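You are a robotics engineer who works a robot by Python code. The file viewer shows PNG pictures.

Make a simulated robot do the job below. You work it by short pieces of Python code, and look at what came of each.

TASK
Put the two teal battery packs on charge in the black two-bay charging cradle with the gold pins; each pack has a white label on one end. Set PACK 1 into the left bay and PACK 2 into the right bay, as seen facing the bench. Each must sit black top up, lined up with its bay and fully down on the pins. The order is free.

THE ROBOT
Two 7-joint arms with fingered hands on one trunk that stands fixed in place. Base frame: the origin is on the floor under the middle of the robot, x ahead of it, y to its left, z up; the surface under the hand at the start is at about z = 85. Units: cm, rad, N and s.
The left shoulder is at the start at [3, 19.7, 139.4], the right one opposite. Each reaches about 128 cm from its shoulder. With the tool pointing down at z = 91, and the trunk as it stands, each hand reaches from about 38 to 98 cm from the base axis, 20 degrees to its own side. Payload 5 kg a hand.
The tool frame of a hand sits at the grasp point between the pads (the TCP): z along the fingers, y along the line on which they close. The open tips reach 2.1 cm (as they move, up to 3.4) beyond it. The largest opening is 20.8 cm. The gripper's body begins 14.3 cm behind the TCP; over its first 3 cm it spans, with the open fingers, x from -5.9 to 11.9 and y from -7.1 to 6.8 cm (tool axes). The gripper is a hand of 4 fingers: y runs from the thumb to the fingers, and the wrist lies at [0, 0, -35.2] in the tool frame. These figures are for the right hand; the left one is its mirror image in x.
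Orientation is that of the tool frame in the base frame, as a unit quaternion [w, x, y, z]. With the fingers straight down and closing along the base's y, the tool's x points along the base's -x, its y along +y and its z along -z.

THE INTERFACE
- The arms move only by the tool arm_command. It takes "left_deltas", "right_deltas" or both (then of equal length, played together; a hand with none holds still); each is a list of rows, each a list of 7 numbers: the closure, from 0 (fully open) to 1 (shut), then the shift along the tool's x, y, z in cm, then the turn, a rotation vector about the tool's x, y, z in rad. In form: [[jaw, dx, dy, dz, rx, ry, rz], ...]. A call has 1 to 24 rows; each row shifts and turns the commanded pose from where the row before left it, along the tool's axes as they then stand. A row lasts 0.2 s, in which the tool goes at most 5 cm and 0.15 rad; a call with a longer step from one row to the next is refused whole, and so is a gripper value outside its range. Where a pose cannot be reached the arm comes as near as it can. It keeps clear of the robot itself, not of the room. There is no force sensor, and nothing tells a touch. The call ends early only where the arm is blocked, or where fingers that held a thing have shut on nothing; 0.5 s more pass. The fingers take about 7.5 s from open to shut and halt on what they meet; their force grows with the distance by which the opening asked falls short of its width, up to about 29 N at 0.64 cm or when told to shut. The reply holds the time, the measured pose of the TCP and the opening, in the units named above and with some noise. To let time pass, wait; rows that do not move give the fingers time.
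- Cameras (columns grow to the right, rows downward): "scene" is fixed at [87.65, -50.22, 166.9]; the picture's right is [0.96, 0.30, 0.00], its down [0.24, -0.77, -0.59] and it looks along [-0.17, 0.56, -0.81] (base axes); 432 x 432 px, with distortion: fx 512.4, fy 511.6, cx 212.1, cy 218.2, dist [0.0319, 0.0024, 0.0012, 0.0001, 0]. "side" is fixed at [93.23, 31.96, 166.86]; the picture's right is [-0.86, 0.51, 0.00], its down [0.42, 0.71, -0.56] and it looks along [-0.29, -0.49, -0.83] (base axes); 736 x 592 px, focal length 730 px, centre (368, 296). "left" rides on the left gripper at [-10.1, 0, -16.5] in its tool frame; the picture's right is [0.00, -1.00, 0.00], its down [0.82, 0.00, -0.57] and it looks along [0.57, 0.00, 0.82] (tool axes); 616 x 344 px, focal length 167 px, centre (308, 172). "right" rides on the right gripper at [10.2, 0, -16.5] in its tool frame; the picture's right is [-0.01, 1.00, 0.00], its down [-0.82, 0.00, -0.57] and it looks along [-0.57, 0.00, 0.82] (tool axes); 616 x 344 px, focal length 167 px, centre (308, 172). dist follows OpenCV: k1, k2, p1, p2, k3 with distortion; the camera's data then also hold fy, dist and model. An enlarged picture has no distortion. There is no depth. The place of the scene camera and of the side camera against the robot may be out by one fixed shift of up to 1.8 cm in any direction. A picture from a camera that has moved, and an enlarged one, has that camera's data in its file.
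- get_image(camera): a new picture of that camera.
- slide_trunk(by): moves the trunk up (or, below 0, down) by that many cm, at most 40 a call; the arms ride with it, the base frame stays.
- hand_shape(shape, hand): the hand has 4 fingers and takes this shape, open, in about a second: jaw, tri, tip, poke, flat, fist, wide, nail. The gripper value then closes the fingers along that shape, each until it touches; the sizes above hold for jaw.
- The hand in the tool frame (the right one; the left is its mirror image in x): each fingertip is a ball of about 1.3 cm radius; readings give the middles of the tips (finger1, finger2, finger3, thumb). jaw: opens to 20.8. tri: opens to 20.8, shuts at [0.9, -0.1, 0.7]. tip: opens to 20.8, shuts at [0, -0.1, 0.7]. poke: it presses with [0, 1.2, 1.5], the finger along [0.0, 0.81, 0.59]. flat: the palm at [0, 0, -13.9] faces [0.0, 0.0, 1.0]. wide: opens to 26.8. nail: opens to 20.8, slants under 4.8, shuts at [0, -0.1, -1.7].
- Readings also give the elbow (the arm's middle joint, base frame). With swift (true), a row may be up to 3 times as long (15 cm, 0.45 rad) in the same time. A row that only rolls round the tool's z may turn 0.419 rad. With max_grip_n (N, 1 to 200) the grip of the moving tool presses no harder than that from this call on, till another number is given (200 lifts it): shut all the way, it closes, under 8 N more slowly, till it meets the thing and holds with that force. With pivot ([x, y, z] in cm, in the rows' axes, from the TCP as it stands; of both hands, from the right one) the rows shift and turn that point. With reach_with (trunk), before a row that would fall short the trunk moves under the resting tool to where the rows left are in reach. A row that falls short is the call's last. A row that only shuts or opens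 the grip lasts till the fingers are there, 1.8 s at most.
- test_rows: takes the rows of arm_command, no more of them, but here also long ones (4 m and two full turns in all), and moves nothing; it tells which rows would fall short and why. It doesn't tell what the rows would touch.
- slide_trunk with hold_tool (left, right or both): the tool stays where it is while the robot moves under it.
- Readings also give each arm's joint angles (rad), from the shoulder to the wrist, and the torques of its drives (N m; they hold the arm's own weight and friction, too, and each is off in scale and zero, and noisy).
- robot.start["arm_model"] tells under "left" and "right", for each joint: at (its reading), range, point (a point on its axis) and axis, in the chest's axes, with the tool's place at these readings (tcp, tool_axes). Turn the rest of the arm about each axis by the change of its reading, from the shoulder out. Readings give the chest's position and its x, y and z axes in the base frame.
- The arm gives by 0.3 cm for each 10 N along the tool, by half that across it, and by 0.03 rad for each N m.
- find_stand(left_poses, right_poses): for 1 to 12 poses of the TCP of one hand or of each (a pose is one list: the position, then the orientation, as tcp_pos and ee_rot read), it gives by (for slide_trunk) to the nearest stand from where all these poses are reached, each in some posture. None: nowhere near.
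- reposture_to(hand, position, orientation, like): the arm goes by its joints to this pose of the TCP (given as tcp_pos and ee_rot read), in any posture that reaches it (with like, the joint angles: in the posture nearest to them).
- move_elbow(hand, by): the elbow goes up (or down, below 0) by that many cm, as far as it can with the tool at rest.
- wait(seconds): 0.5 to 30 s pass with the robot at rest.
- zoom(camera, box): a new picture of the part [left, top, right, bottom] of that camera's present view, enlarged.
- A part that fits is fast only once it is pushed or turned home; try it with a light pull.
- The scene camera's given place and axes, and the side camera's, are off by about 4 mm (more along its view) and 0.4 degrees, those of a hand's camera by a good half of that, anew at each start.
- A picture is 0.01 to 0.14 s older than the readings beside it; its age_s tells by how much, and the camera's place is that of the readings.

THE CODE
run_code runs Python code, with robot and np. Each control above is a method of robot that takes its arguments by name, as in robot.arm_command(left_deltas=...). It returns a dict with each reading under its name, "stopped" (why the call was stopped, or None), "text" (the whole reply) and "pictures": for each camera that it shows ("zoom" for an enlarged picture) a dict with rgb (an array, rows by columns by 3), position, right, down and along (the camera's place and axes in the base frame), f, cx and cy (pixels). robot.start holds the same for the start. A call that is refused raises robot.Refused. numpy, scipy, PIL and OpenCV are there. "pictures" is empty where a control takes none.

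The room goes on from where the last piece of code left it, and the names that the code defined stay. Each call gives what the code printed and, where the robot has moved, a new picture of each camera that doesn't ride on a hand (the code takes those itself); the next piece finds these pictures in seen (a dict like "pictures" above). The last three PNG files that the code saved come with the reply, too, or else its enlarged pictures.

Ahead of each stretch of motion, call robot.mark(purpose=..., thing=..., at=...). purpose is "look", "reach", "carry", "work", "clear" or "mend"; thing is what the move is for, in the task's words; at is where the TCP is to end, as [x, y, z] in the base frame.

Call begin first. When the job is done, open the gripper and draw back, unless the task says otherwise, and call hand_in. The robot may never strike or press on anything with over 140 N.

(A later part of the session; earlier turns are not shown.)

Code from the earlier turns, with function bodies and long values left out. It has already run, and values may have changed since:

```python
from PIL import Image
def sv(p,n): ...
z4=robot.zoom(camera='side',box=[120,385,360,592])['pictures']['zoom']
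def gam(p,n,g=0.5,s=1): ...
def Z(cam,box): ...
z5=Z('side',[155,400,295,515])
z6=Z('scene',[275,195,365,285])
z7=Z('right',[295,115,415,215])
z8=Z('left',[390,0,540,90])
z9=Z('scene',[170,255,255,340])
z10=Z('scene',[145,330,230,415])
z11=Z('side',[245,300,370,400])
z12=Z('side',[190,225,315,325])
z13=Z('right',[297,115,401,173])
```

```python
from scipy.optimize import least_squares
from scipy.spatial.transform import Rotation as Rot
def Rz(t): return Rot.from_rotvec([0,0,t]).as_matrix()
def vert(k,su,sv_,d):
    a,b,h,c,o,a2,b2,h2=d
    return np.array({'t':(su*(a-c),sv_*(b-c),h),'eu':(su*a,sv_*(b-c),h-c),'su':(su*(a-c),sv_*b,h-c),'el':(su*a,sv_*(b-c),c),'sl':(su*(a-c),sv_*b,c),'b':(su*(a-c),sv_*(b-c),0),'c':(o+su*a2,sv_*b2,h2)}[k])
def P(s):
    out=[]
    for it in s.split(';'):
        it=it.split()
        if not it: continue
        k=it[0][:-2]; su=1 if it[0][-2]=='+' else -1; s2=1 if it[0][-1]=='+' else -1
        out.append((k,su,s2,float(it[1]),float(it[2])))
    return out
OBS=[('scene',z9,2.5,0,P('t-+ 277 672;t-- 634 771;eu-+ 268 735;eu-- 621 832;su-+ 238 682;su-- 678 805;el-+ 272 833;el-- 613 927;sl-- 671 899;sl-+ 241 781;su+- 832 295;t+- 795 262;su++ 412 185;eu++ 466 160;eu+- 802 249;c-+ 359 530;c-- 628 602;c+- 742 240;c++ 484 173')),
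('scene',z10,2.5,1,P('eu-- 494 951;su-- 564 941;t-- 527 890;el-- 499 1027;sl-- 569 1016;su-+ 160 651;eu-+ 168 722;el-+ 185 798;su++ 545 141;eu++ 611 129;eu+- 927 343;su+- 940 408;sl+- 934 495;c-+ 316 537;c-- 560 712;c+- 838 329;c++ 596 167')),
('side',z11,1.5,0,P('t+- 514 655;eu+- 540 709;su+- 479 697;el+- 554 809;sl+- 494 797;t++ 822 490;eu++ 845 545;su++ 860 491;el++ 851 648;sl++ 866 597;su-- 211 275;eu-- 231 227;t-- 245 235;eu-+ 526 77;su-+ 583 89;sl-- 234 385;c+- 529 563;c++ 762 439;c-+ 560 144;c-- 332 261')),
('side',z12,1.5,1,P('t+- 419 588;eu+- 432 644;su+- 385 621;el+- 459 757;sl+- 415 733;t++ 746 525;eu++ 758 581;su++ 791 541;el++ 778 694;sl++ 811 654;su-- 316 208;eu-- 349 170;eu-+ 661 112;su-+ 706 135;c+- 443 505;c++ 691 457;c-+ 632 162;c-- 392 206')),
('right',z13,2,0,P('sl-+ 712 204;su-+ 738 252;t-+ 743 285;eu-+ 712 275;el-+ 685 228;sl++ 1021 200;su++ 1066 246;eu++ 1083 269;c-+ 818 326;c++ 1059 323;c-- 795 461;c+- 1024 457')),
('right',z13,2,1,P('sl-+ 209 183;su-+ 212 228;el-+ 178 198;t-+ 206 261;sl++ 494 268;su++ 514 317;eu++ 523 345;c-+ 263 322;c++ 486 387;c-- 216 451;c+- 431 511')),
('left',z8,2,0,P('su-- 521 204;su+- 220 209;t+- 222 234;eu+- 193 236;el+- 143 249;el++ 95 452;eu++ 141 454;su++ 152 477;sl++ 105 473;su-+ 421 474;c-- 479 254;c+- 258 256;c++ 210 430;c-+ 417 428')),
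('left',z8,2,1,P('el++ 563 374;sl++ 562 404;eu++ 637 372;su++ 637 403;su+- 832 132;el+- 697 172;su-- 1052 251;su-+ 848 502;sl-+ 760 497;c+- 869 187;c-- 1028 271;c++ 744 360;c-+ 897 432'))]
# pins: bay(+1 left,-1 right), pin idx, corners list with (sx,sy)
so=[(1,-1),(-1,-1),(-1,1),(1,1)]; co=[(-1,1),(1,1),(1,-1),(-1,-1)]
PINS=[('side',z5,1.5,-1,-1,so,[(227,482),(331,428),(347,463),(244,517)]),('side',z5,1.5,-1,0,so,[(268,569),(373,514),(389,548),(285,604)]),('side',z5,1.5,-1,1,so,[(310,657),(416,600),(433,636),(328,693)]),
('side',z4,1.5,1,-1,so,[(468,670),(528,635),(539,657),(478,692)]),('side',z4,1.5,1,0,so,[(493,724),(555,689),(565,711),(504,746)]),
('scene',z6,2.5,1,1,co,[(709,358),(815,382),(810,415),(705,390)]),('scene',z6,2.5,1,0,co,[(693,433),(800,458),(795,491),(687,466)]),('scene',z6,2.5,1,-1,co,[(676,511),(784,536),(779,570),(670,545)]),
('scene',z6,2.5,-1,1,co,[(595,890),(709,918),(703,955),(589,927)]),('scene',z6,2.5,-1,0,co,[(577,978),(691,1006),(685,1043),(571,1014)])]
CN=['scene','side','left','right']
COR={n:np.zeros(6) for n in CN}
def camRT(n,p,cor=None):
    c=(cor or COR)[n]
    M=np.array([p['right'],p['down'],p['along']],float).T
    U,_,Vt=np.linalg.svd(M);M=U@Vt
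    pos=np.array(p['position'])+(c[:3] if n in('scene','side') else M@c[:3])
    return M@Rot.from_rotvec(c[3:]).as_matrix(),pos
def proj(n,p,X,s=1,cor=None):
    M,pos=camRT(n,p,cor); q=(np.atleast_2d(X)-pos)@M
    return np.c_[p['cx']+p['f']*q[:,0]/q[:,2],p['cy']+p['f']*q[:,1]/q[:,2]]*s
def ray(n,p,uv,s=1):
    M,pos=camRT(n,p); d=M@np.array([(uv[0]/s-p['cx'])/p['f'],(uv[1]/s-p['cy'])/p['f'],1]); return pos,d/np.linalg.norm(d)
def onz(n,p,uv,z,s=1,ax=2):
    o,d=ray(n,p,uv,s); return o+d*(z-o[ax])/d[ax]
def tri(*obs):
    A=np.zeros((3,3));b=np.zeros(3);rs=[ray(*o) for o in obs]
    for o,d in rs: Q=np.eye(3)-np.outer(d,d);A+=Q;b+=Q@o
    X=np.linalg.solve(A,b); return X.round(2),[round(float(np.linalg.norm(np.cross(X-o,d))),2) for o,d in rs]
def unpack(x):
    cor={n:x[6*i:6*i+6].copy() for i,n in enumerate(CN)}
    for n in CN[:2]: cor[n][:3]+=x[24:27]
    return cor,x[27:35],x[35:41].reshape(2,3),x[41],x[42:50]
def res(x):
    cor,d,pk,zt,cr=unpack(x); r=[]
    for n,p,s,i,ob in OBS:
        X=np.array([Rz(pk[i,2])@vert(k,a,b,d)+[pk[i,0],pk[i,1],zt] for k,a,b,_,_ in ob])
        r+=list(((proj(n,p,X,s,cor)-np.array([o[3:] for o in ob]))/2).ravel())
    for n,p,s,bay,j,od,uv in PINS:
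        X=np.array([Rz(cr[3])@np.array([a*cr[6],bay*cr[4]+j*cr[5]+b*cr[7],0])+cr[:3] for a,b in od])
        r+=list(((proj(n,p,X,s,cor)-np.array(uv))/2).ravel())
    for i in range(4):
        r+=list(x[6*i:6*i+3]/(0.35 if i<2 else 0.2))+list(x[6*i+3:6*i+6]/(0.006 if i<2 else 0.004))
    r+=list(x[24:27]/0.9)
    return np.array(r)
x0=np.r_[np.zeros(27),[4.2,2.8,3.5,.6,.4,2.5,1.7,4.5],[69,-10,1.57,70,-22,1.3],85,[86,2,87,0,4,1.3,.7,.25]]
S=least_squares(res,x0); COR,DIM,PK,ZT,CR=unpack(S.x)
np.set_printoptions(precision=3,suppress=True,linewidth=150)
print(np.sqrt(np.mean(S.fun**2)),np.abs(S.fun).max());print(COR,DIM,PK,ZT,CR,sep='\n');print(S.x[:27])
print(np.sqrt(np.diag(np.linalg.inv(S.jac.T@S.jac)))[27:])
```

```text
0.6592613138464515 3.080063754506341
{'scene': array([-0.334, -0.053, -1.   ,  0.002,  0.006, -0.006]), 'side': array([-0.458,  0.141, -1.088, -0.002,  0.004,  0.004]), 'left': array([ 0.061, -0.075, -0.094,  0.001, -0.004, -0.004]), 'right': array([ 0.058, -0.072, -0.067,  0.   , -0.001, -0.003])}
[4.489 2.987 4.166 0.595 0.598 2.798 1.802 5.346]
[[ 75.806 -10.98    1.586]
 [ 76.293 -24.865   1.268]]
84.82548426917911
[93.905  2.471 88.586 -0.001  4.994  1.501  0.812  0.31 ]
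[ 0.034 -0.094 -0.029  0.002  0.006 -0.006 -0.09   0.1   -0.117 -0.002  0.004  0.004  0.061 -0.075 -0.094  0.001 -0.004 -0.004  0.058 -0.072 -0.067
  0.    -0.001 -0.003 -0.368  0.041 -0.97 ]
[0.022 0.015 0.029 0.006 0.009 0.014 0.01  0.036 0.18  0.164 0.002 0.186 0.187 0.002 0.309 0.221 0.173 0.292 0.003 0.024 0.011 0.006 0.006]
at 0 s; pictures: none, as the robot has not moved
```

```python
# wall between: right bay's +y wall top corners; left bay's -y wall
print('Rbay +y wall, -x end', tri(('side',z5,(972,441),1.5),('scene',z6,(108,625),2.5)), tri(('side',z5,(990,472),1.5),('scene',z6,(117,596),2.5)))
print('Rbay +y wall, +x end', tri(('side',z5,(246,838),1.5),('scene',z6,(864,818),2.5)), tri(('side',z5,(261,873),1.5),('scene',z6,(868,788),2.5)))
print('Lbay -y wall, -x end', tri(('side',z5,(1050,579),1.5),('scene',z6,(145,494),2.5)), tri(('side',z5,(1068,614),1.5),('scene',z6,(153,466),2.5)))
print('Lbay -y wall, +x end', tri(('side',z4,(358,612),1.5),('scene',z6,(886,686),2.5)))
for z in (89.8,90,90.2):
  print(z)
  print(' R inner', [onz('side',z5,uv,z,1.5).round(2) for uv in [(94,413),(273,806),(731,85),(929,446),(52,418),(757,53),(246,838),(972,441)]])
  print(' L inner', [onz('scene',z6,uv,z,2.5).round(2) for uv in [(282,136),(192,462),(912,293),(858,635),(252,113),(958,287),(153,466),(890,657)]])
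sc=robot.start['pictures']['scene']; sd=robot.start['pictures']['side']
z14=Z('scene',[215,215,432,432]); z15=Z('scene',[250,45,432,260]); z16=Z('side',[0,130,300,460])
gam(z14,'a.png',0.7,2.5);gam(z15,'b.png',0.5,2.5);gam(z16,'c.png',0.7,1.5)
```

```text
Rbay +y wall, -x end (array([85.33,  0.99, 89.53]), [0.02, 0.02]) (array([85.34,  1.54, 89.53]), [0.0, 0.0])
Rbay +y wall, +x end (array([96.47,  1.01, 89.6 ]), [0.03, 0.03]) (array([96.47,  1.56, 89.57]), [0.01, 0.01])
Lbay -y wall, -x end (array([85.34,  3.4 , 89.61]), [0.0, 0.0]) (array([85.35,  3.96, 89.57]), [0.01, 0.01])
Lbay -y wall, +x end (array([96.43,  3.37, 89.6 ]), [0.03, 0.03])
89.8
 R inner [array([95.88, -5.68, 89.8 ]), array([95.94,  0.88, 89.8 ]), array([85.91, -5.64, 89.8 ]), array([85.93,  0.85, 89.8 ]), array([96.42, -5.92, 89.8 ]), array([85.35, -5.91, 89.8 ]), array([96.43,  1.1 , 89.8 ]), array([85.38,  1.1 , 89.8 ])]
 L inner [array([85.93, 10.54, 89.8 ]), array([85.89,  4.05, 89.8 ]), array([95.77, 10.49, 89.8 ]), array([95.91,  4.  , 89.8 ]), array([85.39, 10.84, 89.8 ]), array([96.43, 10.82, 89.8 ]), array([85.35,  3.8 , 89.8 ]), array([96.42,  3.75, 89.8 ])]
90
 R inner [array([95.88, -5.58, 90.  ]), array([95.93,  0.96, 90.  ]), array([85.92, -5.54, 90.  ]), array([85.95,  0.94, 90.  ]), array([96.42, -5.82, 90.  ]), array([85.37, -5.81, 90.  ]), array([96.42,  1.18, 90.  ]), array([85.4 ,  1.18, 90.  ])]
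 L inner [array([85.93, 10.38, 90.  ]), array([85.89,  3.91, 90.  ]), array([95.75, 10.33, 90.  ]), array([95.89,  3.85, 90.  ]), array([85.39, 10.68, 90.  ]), array([96.41, 10.66, 90.  ]), array([85.35,  3.66, 90.  ]), array([96.4 ,  3.61, 90.  ])]
90.2
 R inner [array([95.87, -5.48, 90.2 ]), array([95.93,  1.04, 90.2 ]), array([85.94, -5.44, 90.2 ]), array([85.97,  1.02, 90.2 ]), array([96.41, -5.72, 90.2 ]), array([85.39, -5.71, 90.2 ]), array([96.41,  1.26, 90.2 ]), array([85.41,  1.26, 90.2 ])]
 L inner [array([85.94, 10.22, 90.2 ]), array([85.9 ,  3.77, 90.2 ]), array([95.73, 10.17, 90.2 ]), array([95.87,  3.71, 90.2 ]), array([85.4 , 10.52, 90.2 ]), array([96.38, 10.5 , 90.2 ]), array([85.36,  3.52, 90.2 ]), array([96.37,  3.47, 90.2 ])]
at 0 s; pictures: a.png, b.png, c.png
```

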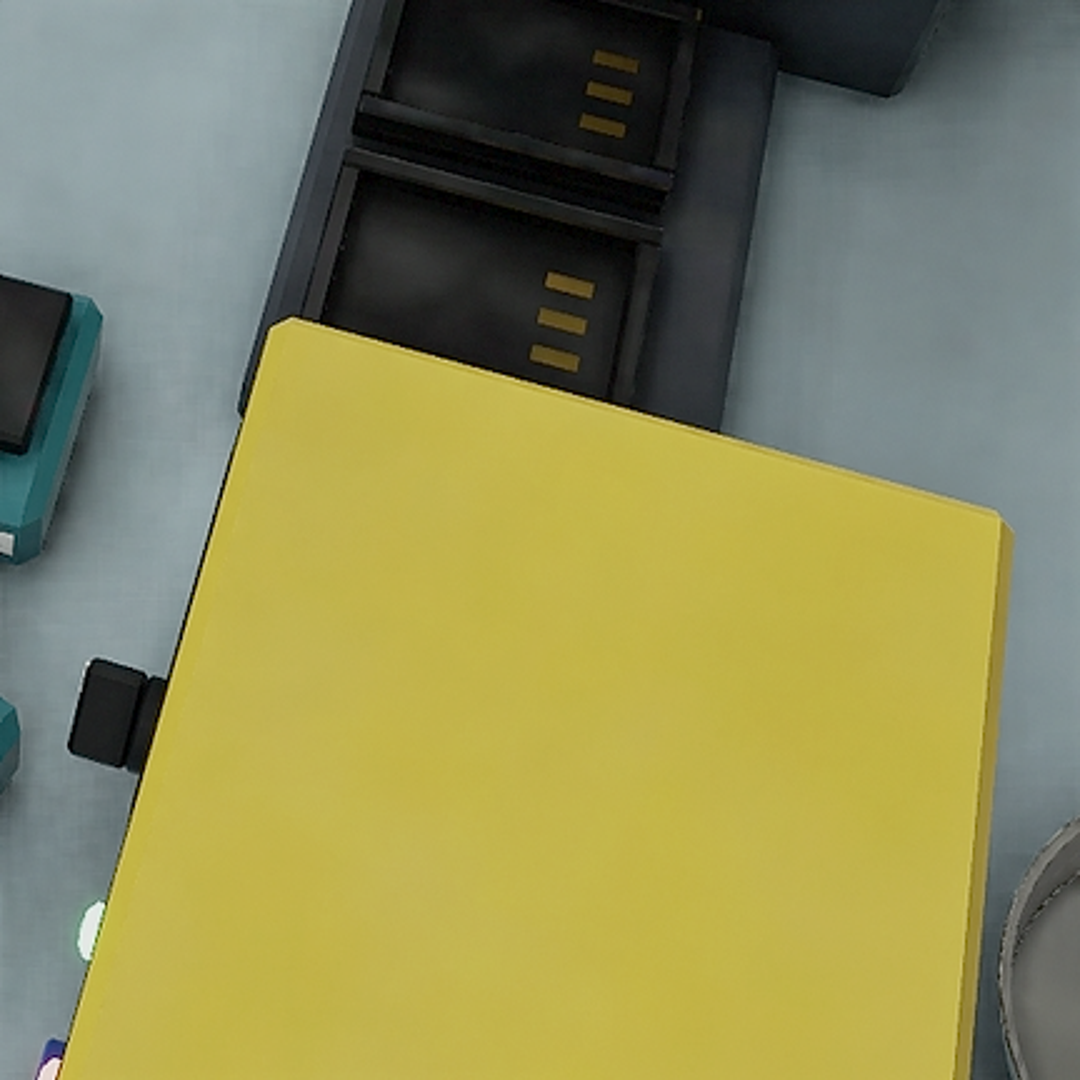

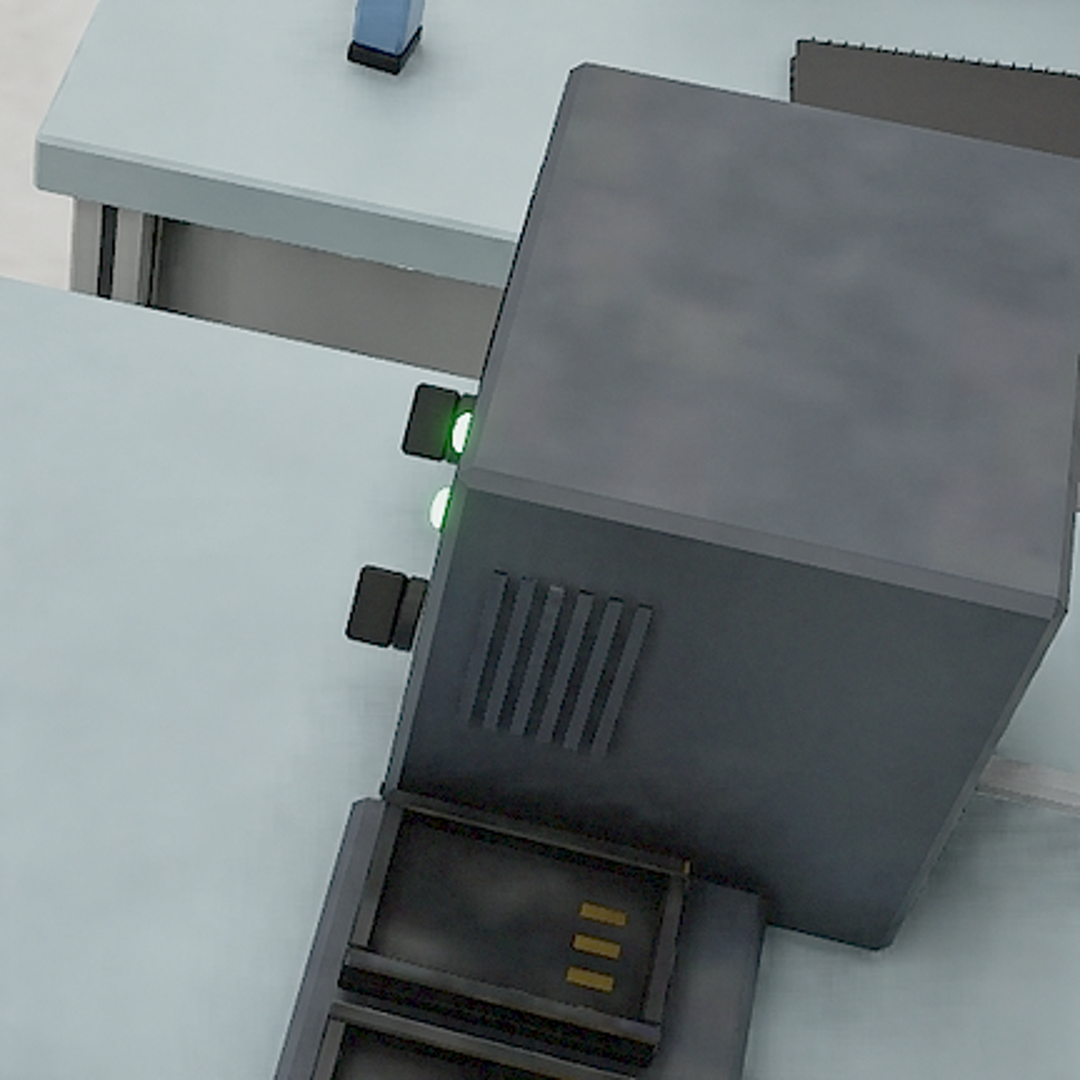

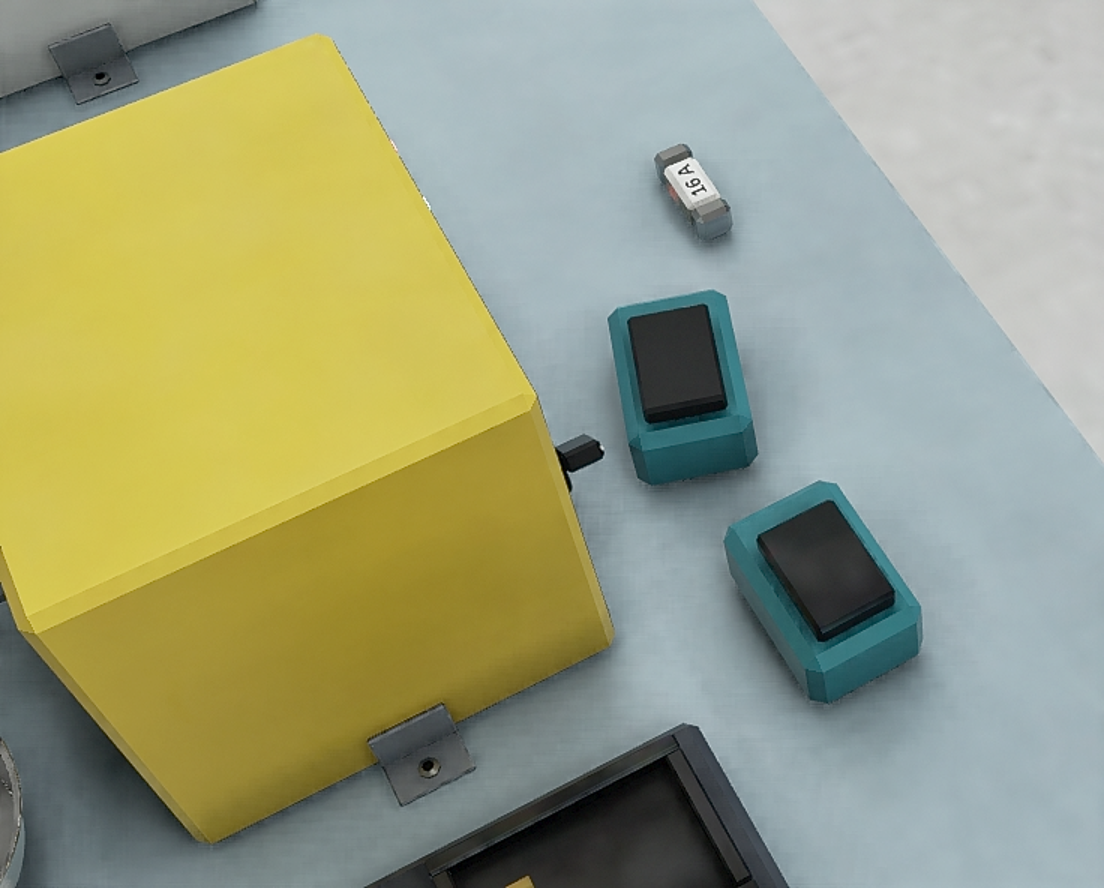

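```python
z=89.57
print(' R inner', [onz('side',z5,uv,z,1.5).round(2) for uv in [(94,413),(273,806),(731,85),(929,446),(52,418),(757,53),(246,838),(972,441)]])
print(' L inner', [onz('scene',z6,uv,z,2.5).round(2) for uv in [(282,136),(192,462),(912,293),(858,635),(252,113),(958,287),(153,466),(890,657)]])
print('yellow top -x +y',tri(('scene',z14,(288,325),2.5),('side',z16,(522,394),1.5)))
print('yellow top +x +y',tri(('scene',z14,(1000,519),2.5),('side',z16,(27,614),1.5)))
print('yellow -y',onz('side',z16,(320,36),103,1.5), onz('side',z16,(608,647),85.3,1.5), onz('side',z16,(212,843),85.3,1.5))
print('dark top -x -y',tri(('scene',z15,(471,467),2.5),('side',z4,(920,535),1.5)))
print('dark bottom', onz('scene',z15,(878,950),85.3,2.5))
print('knob',tri(('side',z12,(297,630),1.5),('right',z13,(480,624),2),('left',z8,(920,15),2)))
print('knob',[onz('scene',z14,uv,91.5,2.5) for uv in [(90,660),(68,750),(165,680)]])
print('fuse',tri(('side',z16,(690,181),1.5),('right',z7,(112,58),2)))
print('dark knob', [onz('scene',z15,uv,82,2.5,0) for uv in [(362,568),(345,635)]], onz('scene',z15,(345,635),91,2.5))
print('btn', onz('right',z7,(240,395),83.5,2,0))
a=Z('side',[430,0,736,300]); b=Z('side',[500,250,736,520]); c=Z('scene',[0,0,250,250])
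gam(a,'a.png',0.6,1.5);gam(b,'b.png',0.6,1.5);gam(c,'c.png',0.6,2)
```

```text
R inner [array([95.89, -5.8 , 89.57]), array([95.95,  0.78, 89.57]), array([85.89, -5.76, 89.57]), array([85.91,  0.76, 89.57]), array([96.44, -6.03, 89.57]), array([85.33, -6.03, 89.57]), array([96.44,  1.  , 89.57]), array([85.35,  1.01, 89.57])]
 L inner [array([85.93, 10.72, 89.57]), array([85.89,  4.22, 89.57]), array([95.8 , 10.68, 89.57]), array([95.94,  4.16, 89.57]), array([85.38, 11.03, 89.57]), array([96.46, 11.01, 89.57]), array([85.34,  3.97, 89.57]), array([96.45,  3.92, 89.57])]
yellow top -x +y (array([ 85.43, -14.84, 104.67]), [0.02, 0.02])
yellow top +x +y (array([104.37, -14.89, 104.75]), [0.0, 0.0])
yellow -y [ 85.121 -39.2   103.   ] [ 85.476 -14.303  85.3  ] [104.322 -14.335  85.3  ]
dark top -x -y (array([ 85.52,  13.38, 104.78]), [0.08, 0.08])
dark bottom [104.441  13.007  85.3  ]
knob (array([ 81.89, -20.68,  91.05]), [0.04, 0.01, 0.04])
knob [array([ 81.935, -20.352,  91.5  ]), array([ 82.081, -23.244,  91.5  ]), array([ 84.274, -20.278,  91.5  ])]
fuse (array([ 69.85, -37.19,  86.48]), [0.07, 0.07])
dark knob [array([82.   , 20.354, 91.591]), array([82.   , 18.232, 89.934])] [82.075 17.271 91.   ]
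btn [ 83.5   -32.029  91.264]
at 0 s; pictures: a.png, b.png, c.png
```

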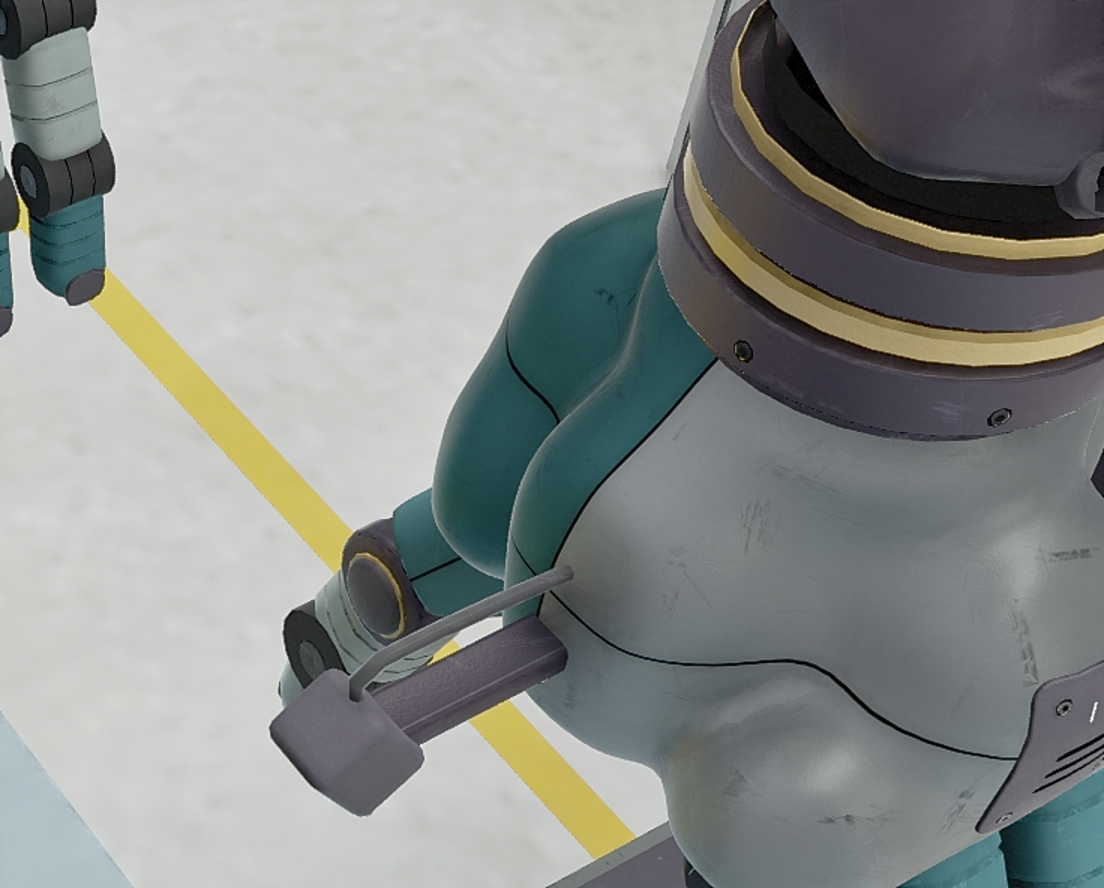

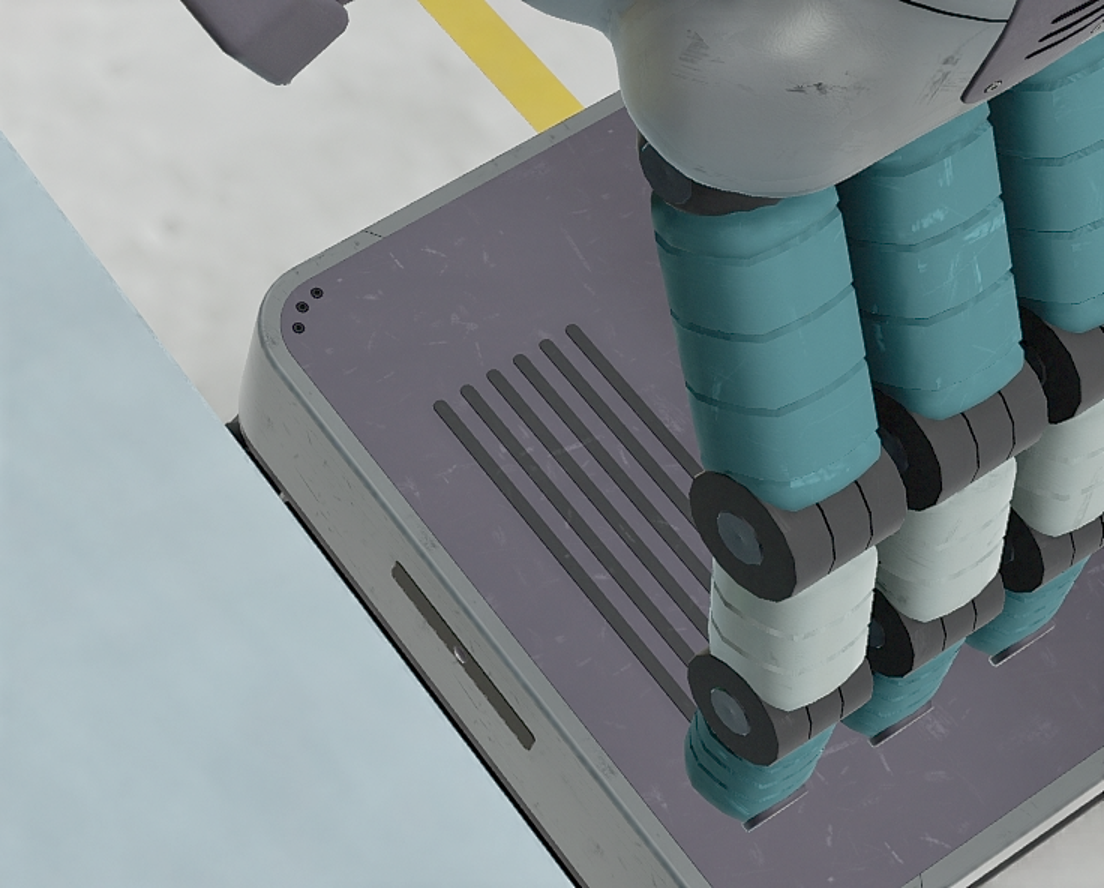

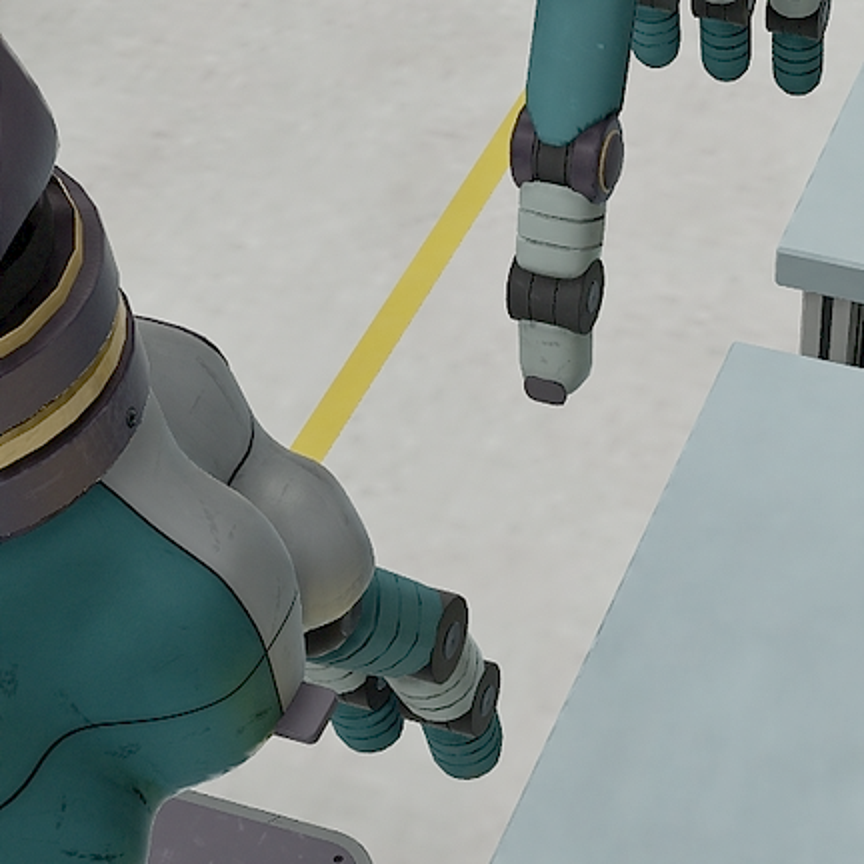

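```python
R_DOWN=np.diag([-1.,1,-1])
def q2R(q): return Rot.from_quat([q[1],q[2],q[3],q[0]]).as_matrix()
def R2q(R):
    q=Rot.from_matrix(R).as_quat(); return [float(q[3]),float(q[0]),float(q[1]),float(q[2])]
last=robot.start
def pose(h,r=None):
    r=r or last; return np.array(r[h+'_tcp_pos'],float),q2R(r[h+'_ee_rot'])
def torows(p0,R0_,poses,jaws):
    rows=[];p,R=p0,R0_
    if np.isscalar(jaws): jaws=[jaws]*len(poses)
    for (p1,R1),j in zip(poses,jaws):
        rows.append([float(j)]+[float(v) for v in R.T@(p1-p)]+[float(v) for v in Rot.from_matrix(R.T@R1).as_rotvec()]);p,R=p1,R1
    return rows
def ease(t): t=np.clip(t,0,1); return t*t*(3-2*t)
def bez(pts,n):
    pts=np.array(pts,float);T=np.linspace(0,1,400);C=np.repeat(pts[None],400,0)
    while C.shape[1]>1: C=C[:,:-1]*(1-T)[:,None,None]+C[:,1:]*T[:,None,None]
    C=C[:,0];L=np.r_[0,np.cumsum(np.linalg.norm(np.diff(C,axis=0),axis=1))]+np.arange(400)*1e-9
    s=ease(np.arange(1,n+1)/n)*L[-1]
    return np.array([np.interp(s,L,C[:,k]) for k in range(3)]).T
def path(pts,Ra,Rb,n,t0=0,t1=1):
    w=Rot.from_matrix(Ra.T@Rb).as_rotvec()
    return [(p,Ra@Rot.from_rotvec(w*ease(((i+1)/n-t0)/(t1-t0))).as_matrix()) for i,p in enumerate(bez(pts,n))]
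RB=Rz(-np.pi/2)@R_DOWN
A=np.array
for h,wp in (('left',[(A([77.45,-10.95,98]),R_DOWN),(A([77.45,-10.95,89.7]),R_DOWN),(A([77.45,-10.95,97]),R_DOWN),(A([90.9,5.8,97]),RB),(A([90.9,5.8,93]),RB)]),
             ('right',[(A([77.45,-10.95,98]),R_DOWN),(A([77.45,-10.95,89.7]),R_DOWN),(A([77.45,-10.95,97]),R_DOWN),(A([90.9,5.8,97]),RB),(A([90.9,5.8,93]),RB)]),
             ('right',[(A([76.3,-24.9,98]),Rz(-.3)@R_DOWN),(A([76.3,-24.9,89.7]),Rz(-.3)@R_DOWN),(A([76,-5,97]),Rz(-1)@R_DOWN),(A([90.9,-2.5,97]),RB),(A([90.9,-2.5,93]),RB)])):
    print(h,robot.test_rows(**{h+'_deltas':torows(*pose(h),wp,0.5)})['text'],'\n')
print('cradle front',onz('side',z4,(637,66),88.0,1.5),onz('side',z4,(607,70),88.55,1.5),onz('side',z4,(87,348),88,1.5))
```

```text
left every row is in reach
left fingertips at the last pose, as now bent (base frame): [[102.5, 2.1, 92.4], [102.5, 5.8, 92.4], [102.5, 9.5, 92.4], [78.8, 5.8, 92.6]] 

right every row is in reach
right fingertips at the last pose, as now bent (base frame): [[102.5, 9.8, 92.3], [102.5, 6.1, 92.3], [102.5, 2.4, 92.3], [79.0, 6.1, 92.6]] 

right every row is in reach
right fingertips at the last pose, as now bent (base frame): [[102.5, 1.5, 92.3], [102.5, -2.2, 92.3], [102.5, -5.9, 92.3], [79.0, -2.2, 92.6]] 

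cradle front [83.981 -7.07  88.   ] [84.795 -7.104 88.55 ] [99.772 -7.137 88.   ]
at 0 s; pictures: scene, side
```

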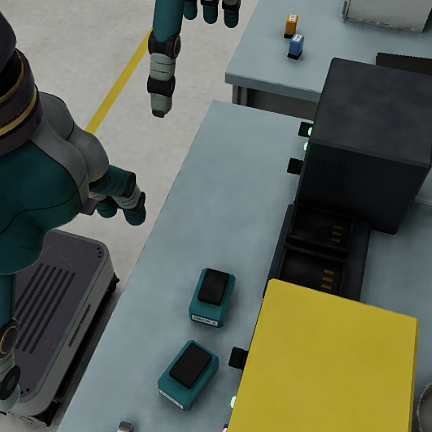

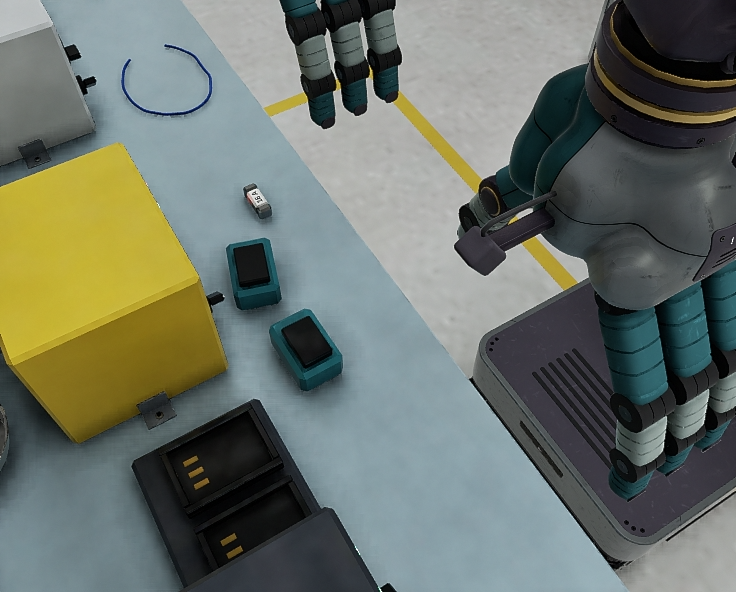

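```python
def show(r,h):
    print(r['stopped'],'t',r['t'],r[h+'_tcp_pos'],r[h+'_ee_rot'],'open',r[h+'_opening'],'\n tips',r[h+'_fingertips'],'\n q',r[h+'_joint angles'],'\n tq',r[h+'_joint torques'],'elbow',r[h+'_elbow'],'chest',r['chest position'])
CMD={h:pose(h) for h in ('left','right')}
def go(h,poses,jaws,**kw):
    global last
    last=robot.arm_command(**{h+'_deltas':torows(*CMD[h],poses,jaws)},**kw); CMD[h]=poses[-1]; show(last,h)
    p,R=pose(h); print(' err',p-CMD[h][0],Rot.from_matrix(R@CMD[h][1].T).as_rotvec()); return last
RG1=Rz(PK[0,2]-np.pi/2)@R_DOWN
G1=A([PK[0,0],PK[0,1],95.5])-1.65*RG1[:,0]+0.1*RG1[:,1]
p0,Ra=CMD['left']
ps=path([p0,[76,1,110],G1+[0,0,8],G1],Ra,RG1,20)
robot.mark(purpose='reach',thing='PACK 1',at=[float(G1[0]),float(G1[1]),89.7])
r=go('left',ps,np.minimum(0.475,np.arange(1,21)*0.0265))
L1=robot.get_image(camera='left')['pictures']['left']; gam(L1,'a.png',0.7,2)
```

```text
None t 5.2 [77.46, -10.79, 95.68] [0.0, -0.007, 1.0, 0.0] open 10.82 
 tips [[-3.72, 6.74, 0.76], [-0.04, 6.72, 0.8], [3.74, 6.75, 0.75], [0.0, -7.05, 0.65]] 
 q [-0.41, 1.216, -0.133, 1.22, -0.272, 0.848, 2.135] 
 tq [-18.03, -39.92, 7.44, -11.82, -0.7, -0.15, -0.49] elbow [45.66, 6.83, 157.6] chest [0.59, -0.16, 139.22]
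 err [0.005 0.064 0.18 ] [ 0.     0.    -0.001]
at 5 s; pictures: scene, side, a.png
```

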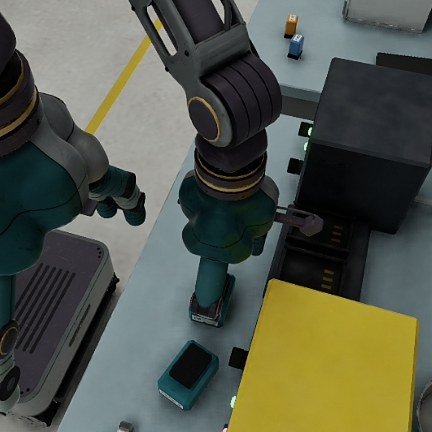

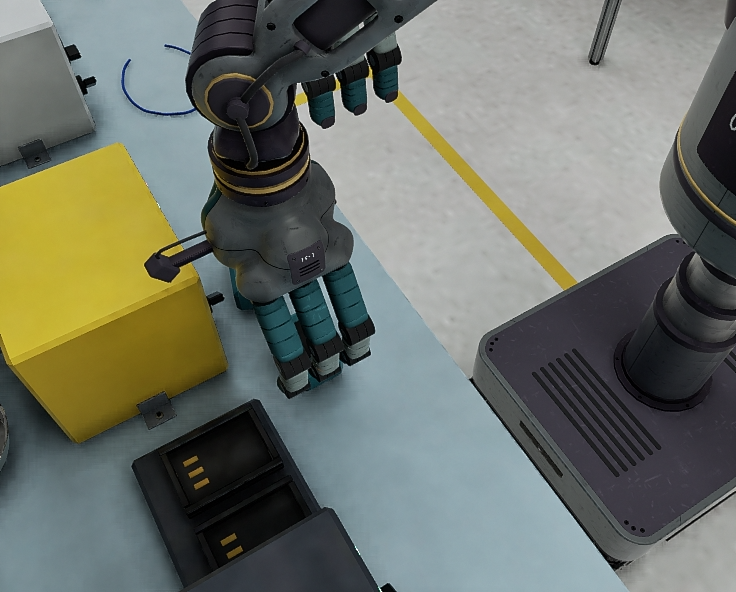

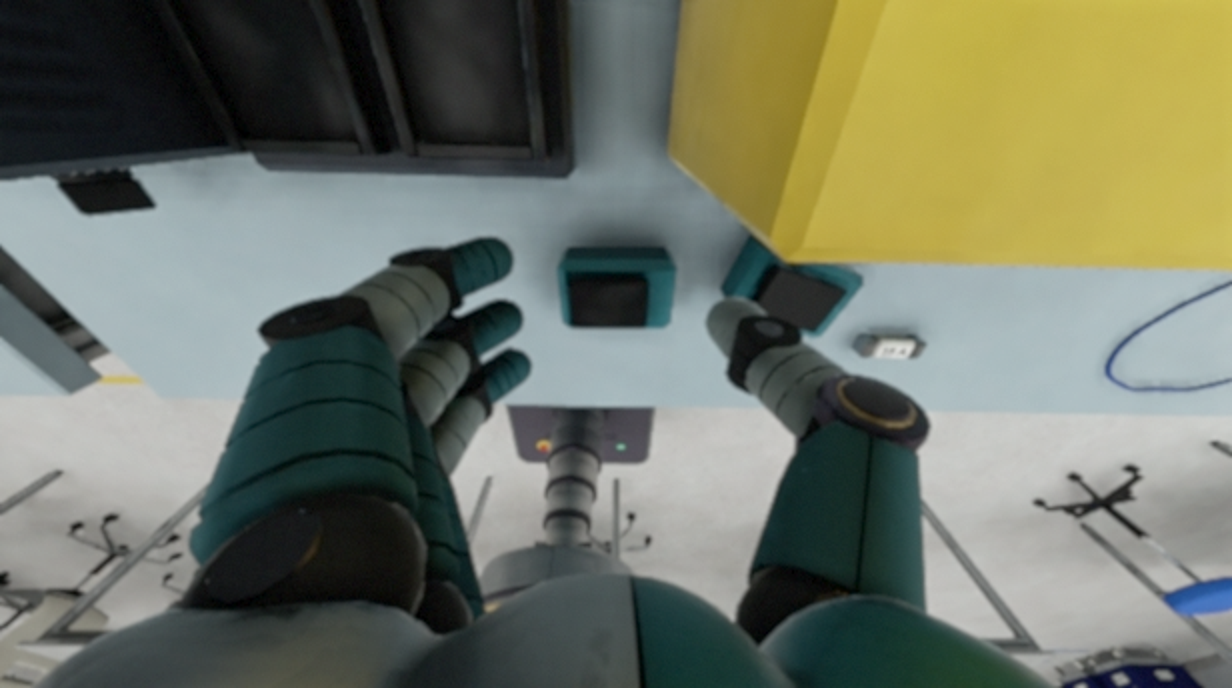

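```python
from PIL import ImageDraw
import itertools
def packpts(Rp,c,d=None):
    d=DIM if d is None else d
    return A([Rp@vert(k,a,b,d)+c for k in('t','eu','su','el','sl','c') for a in(1,-1) for b in (1,-1)])
def over(n,p,fn,pts,g=0.6,s=2,lines=()):
    gam(p,fn,g,s); im=Image.open(fn); D=ImageDraw.Draw(im)
    if len(pts):
      for u,v in proj(n,p,A(pts),s): D.ellipse([u-2,v-2,u+2,v+2],fill='red')
    for l in lines: D.line([tuple(x) for x in proj(n,p,A(l),s)],fill='yellow',width=1)
    im.save(fn)
p,R=pose('left')
pts=np.r_[packpts(Rz(PK[0,2]),[*PK[0,:2],ZT]),packpts(Rz(PK[1,2]),[*PK[1,:2],ZT]),p+A(last['left_fingertips'])@R.T]
z20=Z('left',[270,105,470,225]); z21=Z('left',[120,100,340,230]); z22=Z('left',[90,0,310,110])
grid=[[p+R@A([0,y,-6]),p+R@A([0,y,2])] for y in range(-14,15,2)]+[[p+R@A([0,-14,z]),p+R@A([0,14,z])] for z in range(-6,3,2)]
def baylines(cy,z=89.57,hx=5.0,hy=3.27,cx=90.9): return [[(cx-hx,cy-hy,z),(cx+hx,cy-hy,z),(cx+hx,cy+hy,z),(cx-hx,cy+hy,z),(cx-hx,cy-hy,z)]]
over('left',z20,'a.png',pts,lines=grid);over('left',z21,'b.png',pts,lines=grid);over('left',z22,'c.png',[],g=0.45,lines=baylines(7.47)+baylines(-2.52))
```

```text
at 5 s; pictures: a.png, b.png, c.png
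```

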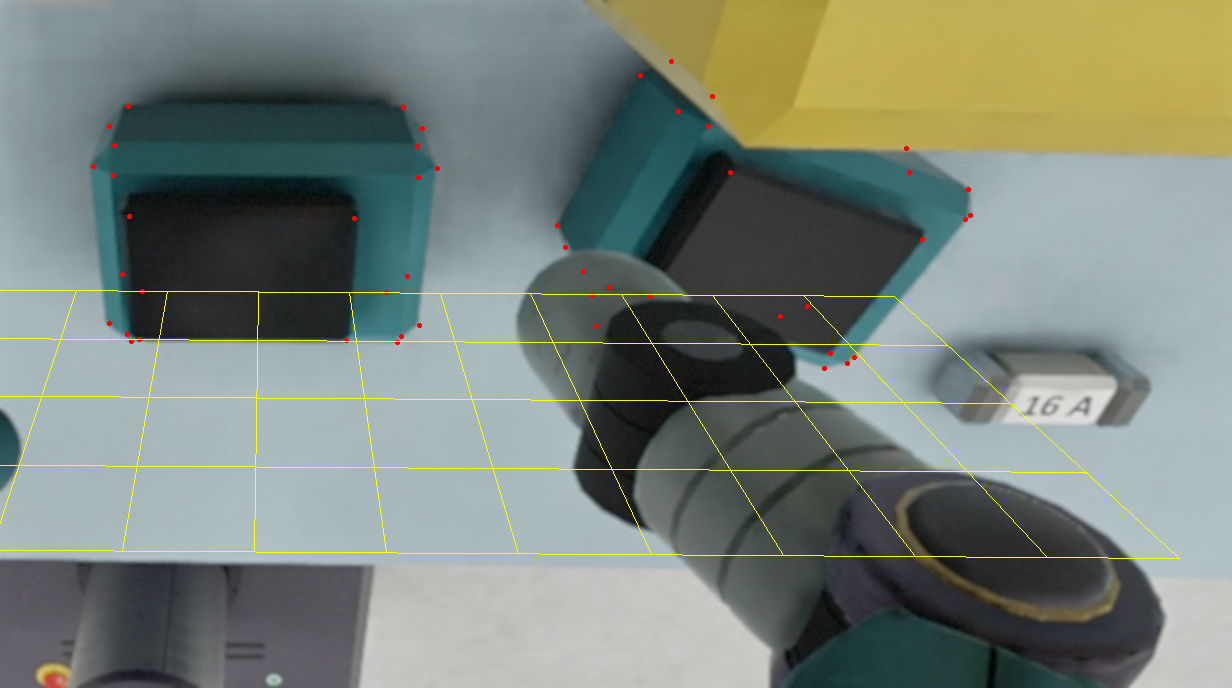

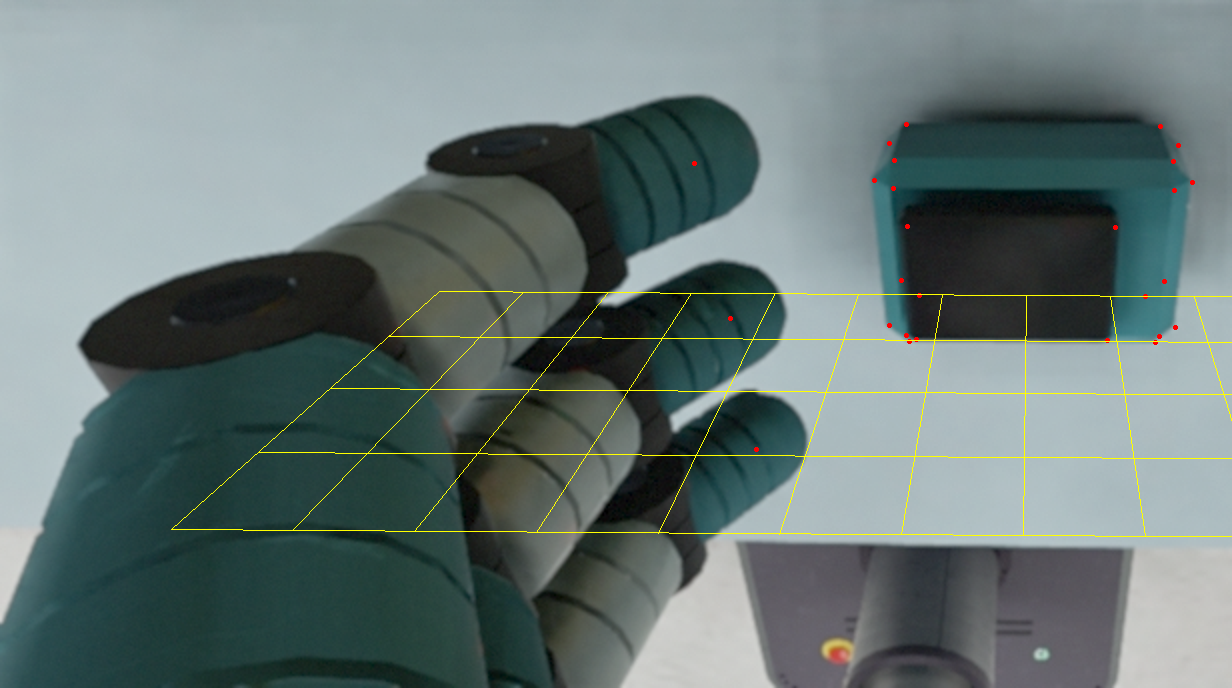

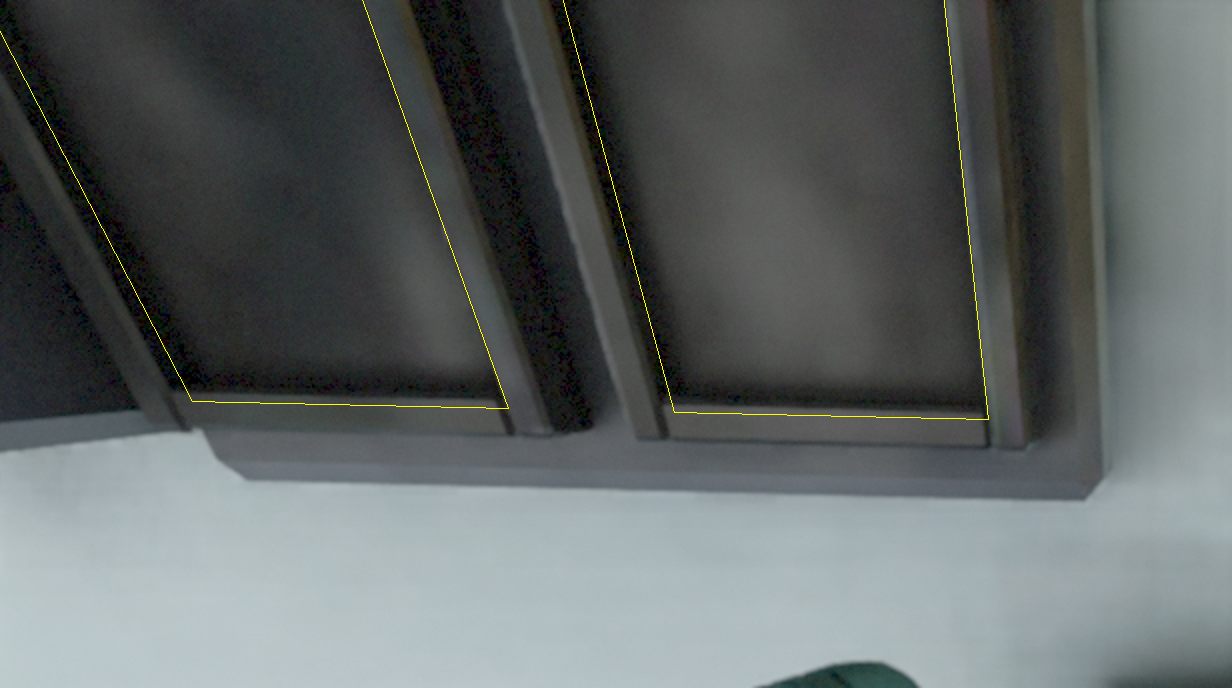

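```python
G1d=G1.copy();G1d[2]=88.15
r=go('left',path([G1,G1d],RG1,RG1,7),0.495)
p,R=pose('left')
if r['stopped'] is None and np.linalg.norm(p-G1d)<0.4:
    r=go('left',[(G1d,RG1)],0.61,max_grip_n=20)
p,R=pose('left')
pts=np.r_[packpts(Rz(PK[0,2]),[*PK[0,:2],ZT]),packpts(Rz(PK[1,2]),[*PK[1,:2],ZT]),p+A(last['left_fingertips'])@R.T]
z23=Z('left',[210,100,430,225]);over('left',z23,'a.png',pts)
```

```text
None t 7.0 [77.55, -10.81, 88.45] [-0.001, -0.007, 1.0, 0.0] open 10.45 
 tips [[-3.66, 6.48, 0.77], [-0.01, 6.43, 0.76], [3.59, 6.51, 0.79], [-0.01, -6.8, 0.6]] 
 q [-0.386, 1.326, -0.147, 1.171, -0.265, 0.784, 2.128] 
 tq [-17.64, -40.79, 6.3, -11.64, -0.98, -0.29, -0.35] elbow [47.14, 6.19, 152.18] chest [0.61, -0.17, 139.22]
 err [0.095 0.044 0.3  ] [-0.     0.002 -0.001]
None t 8.5 [77.49, -10.98, 88.33] [0.0, -0.007, 1.0, 0.0] open 8.16 
 tips [[-3.67, 4.74, 0.71], [-0.03, 5.7, 0.92], [3.75, 5.68, 0.8], [0.02, -5.6, 0.47]] 
 q [-0.389, 1.328, -0.148, 1.169, -0.265, 0.784, 2.129] 
 tq [-17.59, -42.04, 6.43, -11.24, -0.94, -0.12, -0.41] elbow [47.31, 5.76, 152.11] chest [0.61, -0.18, 139.22]
 err [ 0.035 -0.126  0.18 ] [ 0.     0.    -0.001]
at 9 s; pictures: scene, side, a.png
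```

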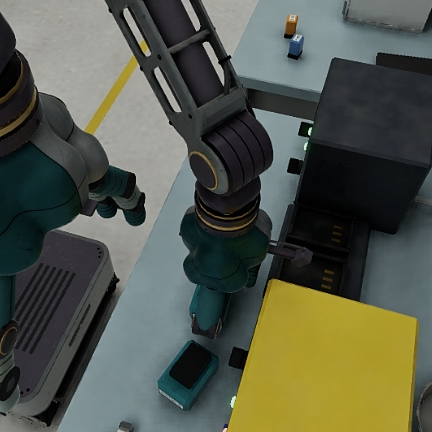

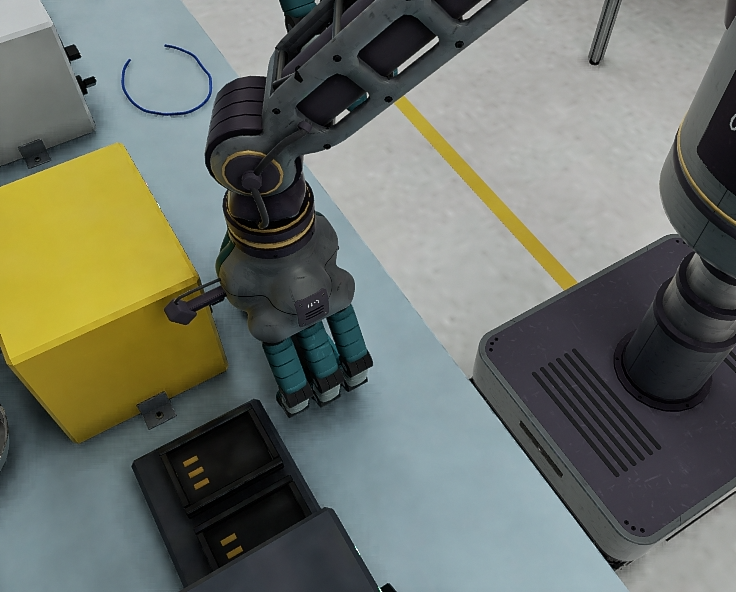

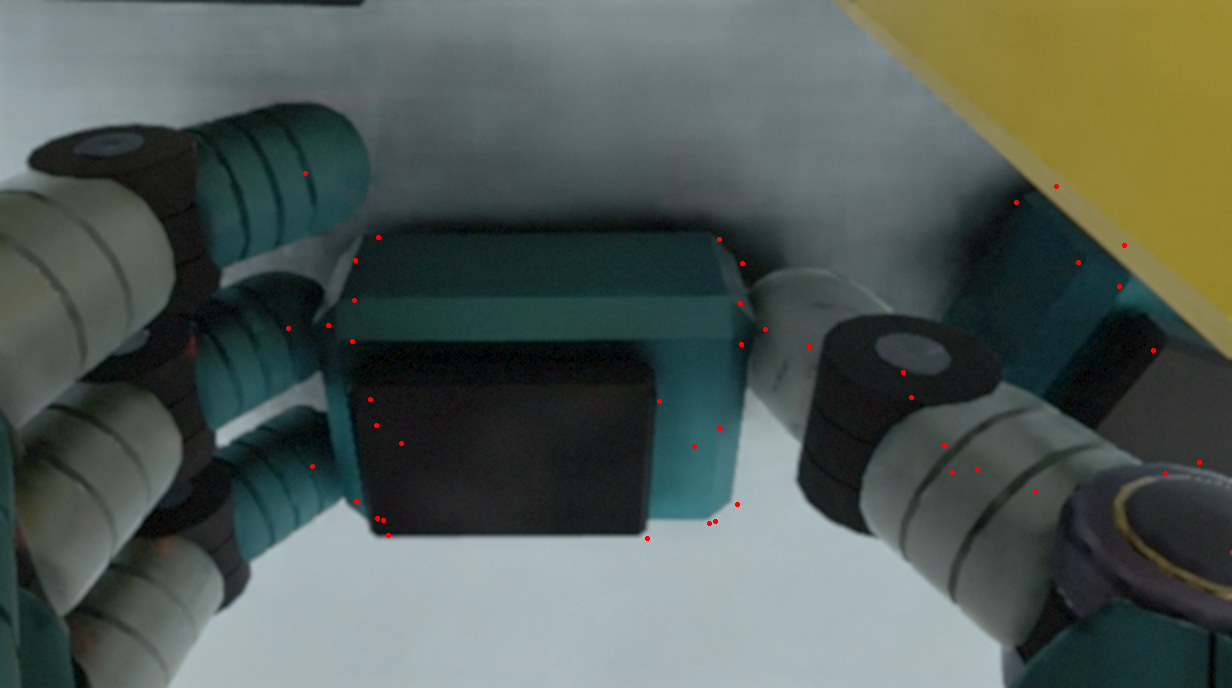

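```python
p_g,R_g=pose('left')
robot.mark(purpose='carry',thing='PACK 1',at=[90.9,5.8,92.1])
G1u=G1d+[0,0.3,7.0]
r=go('left',[(G1d,RG1)]+path([G1d,G1d+[0,0,4],G1u],RG1,RG1,7),0.64)
p,R=pose('left')
Rin=R_g.T@Rz(PK[0,2]); cin=R_g.T@(A([*PK[0,:2],ZT])-p_g)
pts=np.r_[packpts(R@Rin,p+R@cin),p+A(last['left_fingertips'])@R.T]
z24=Z('left',[250,125,370,210]);over('left',z24,'a.png',pts);gam(z24,'b.png',0.5,2)
z25=Z('right',[335,130,445,210]);over('right',z25,'c.png',pts)
```

```text
None t 10.5 [77.37, -10.54, 95.57] [0.001, -0.007, 1.0, 0.0] open 8.02 
 tips [[-3.69, 4.42, 0.73], [-0.03, 5.79, 0.91], [3.57, 5.72, 0.85], [0.02, -5.51, 0.45]] 
 q [-0.408, 1.211, -0.134, 1.232, -0.274, 0.838, 2.136] 
 tq [-17.63, -41.39, 7.55, -12.76, -0.69, -0.17, -0.41] elbow [45.96, 7.32, 157.43] chest [0.77, -0.17, 139.23]
 err [-0.085  0.014  0.42 ] [ 0.    -0.002 -0.001]
at 11 s; pictures: scene, side, a.png, b.png, c.png
```

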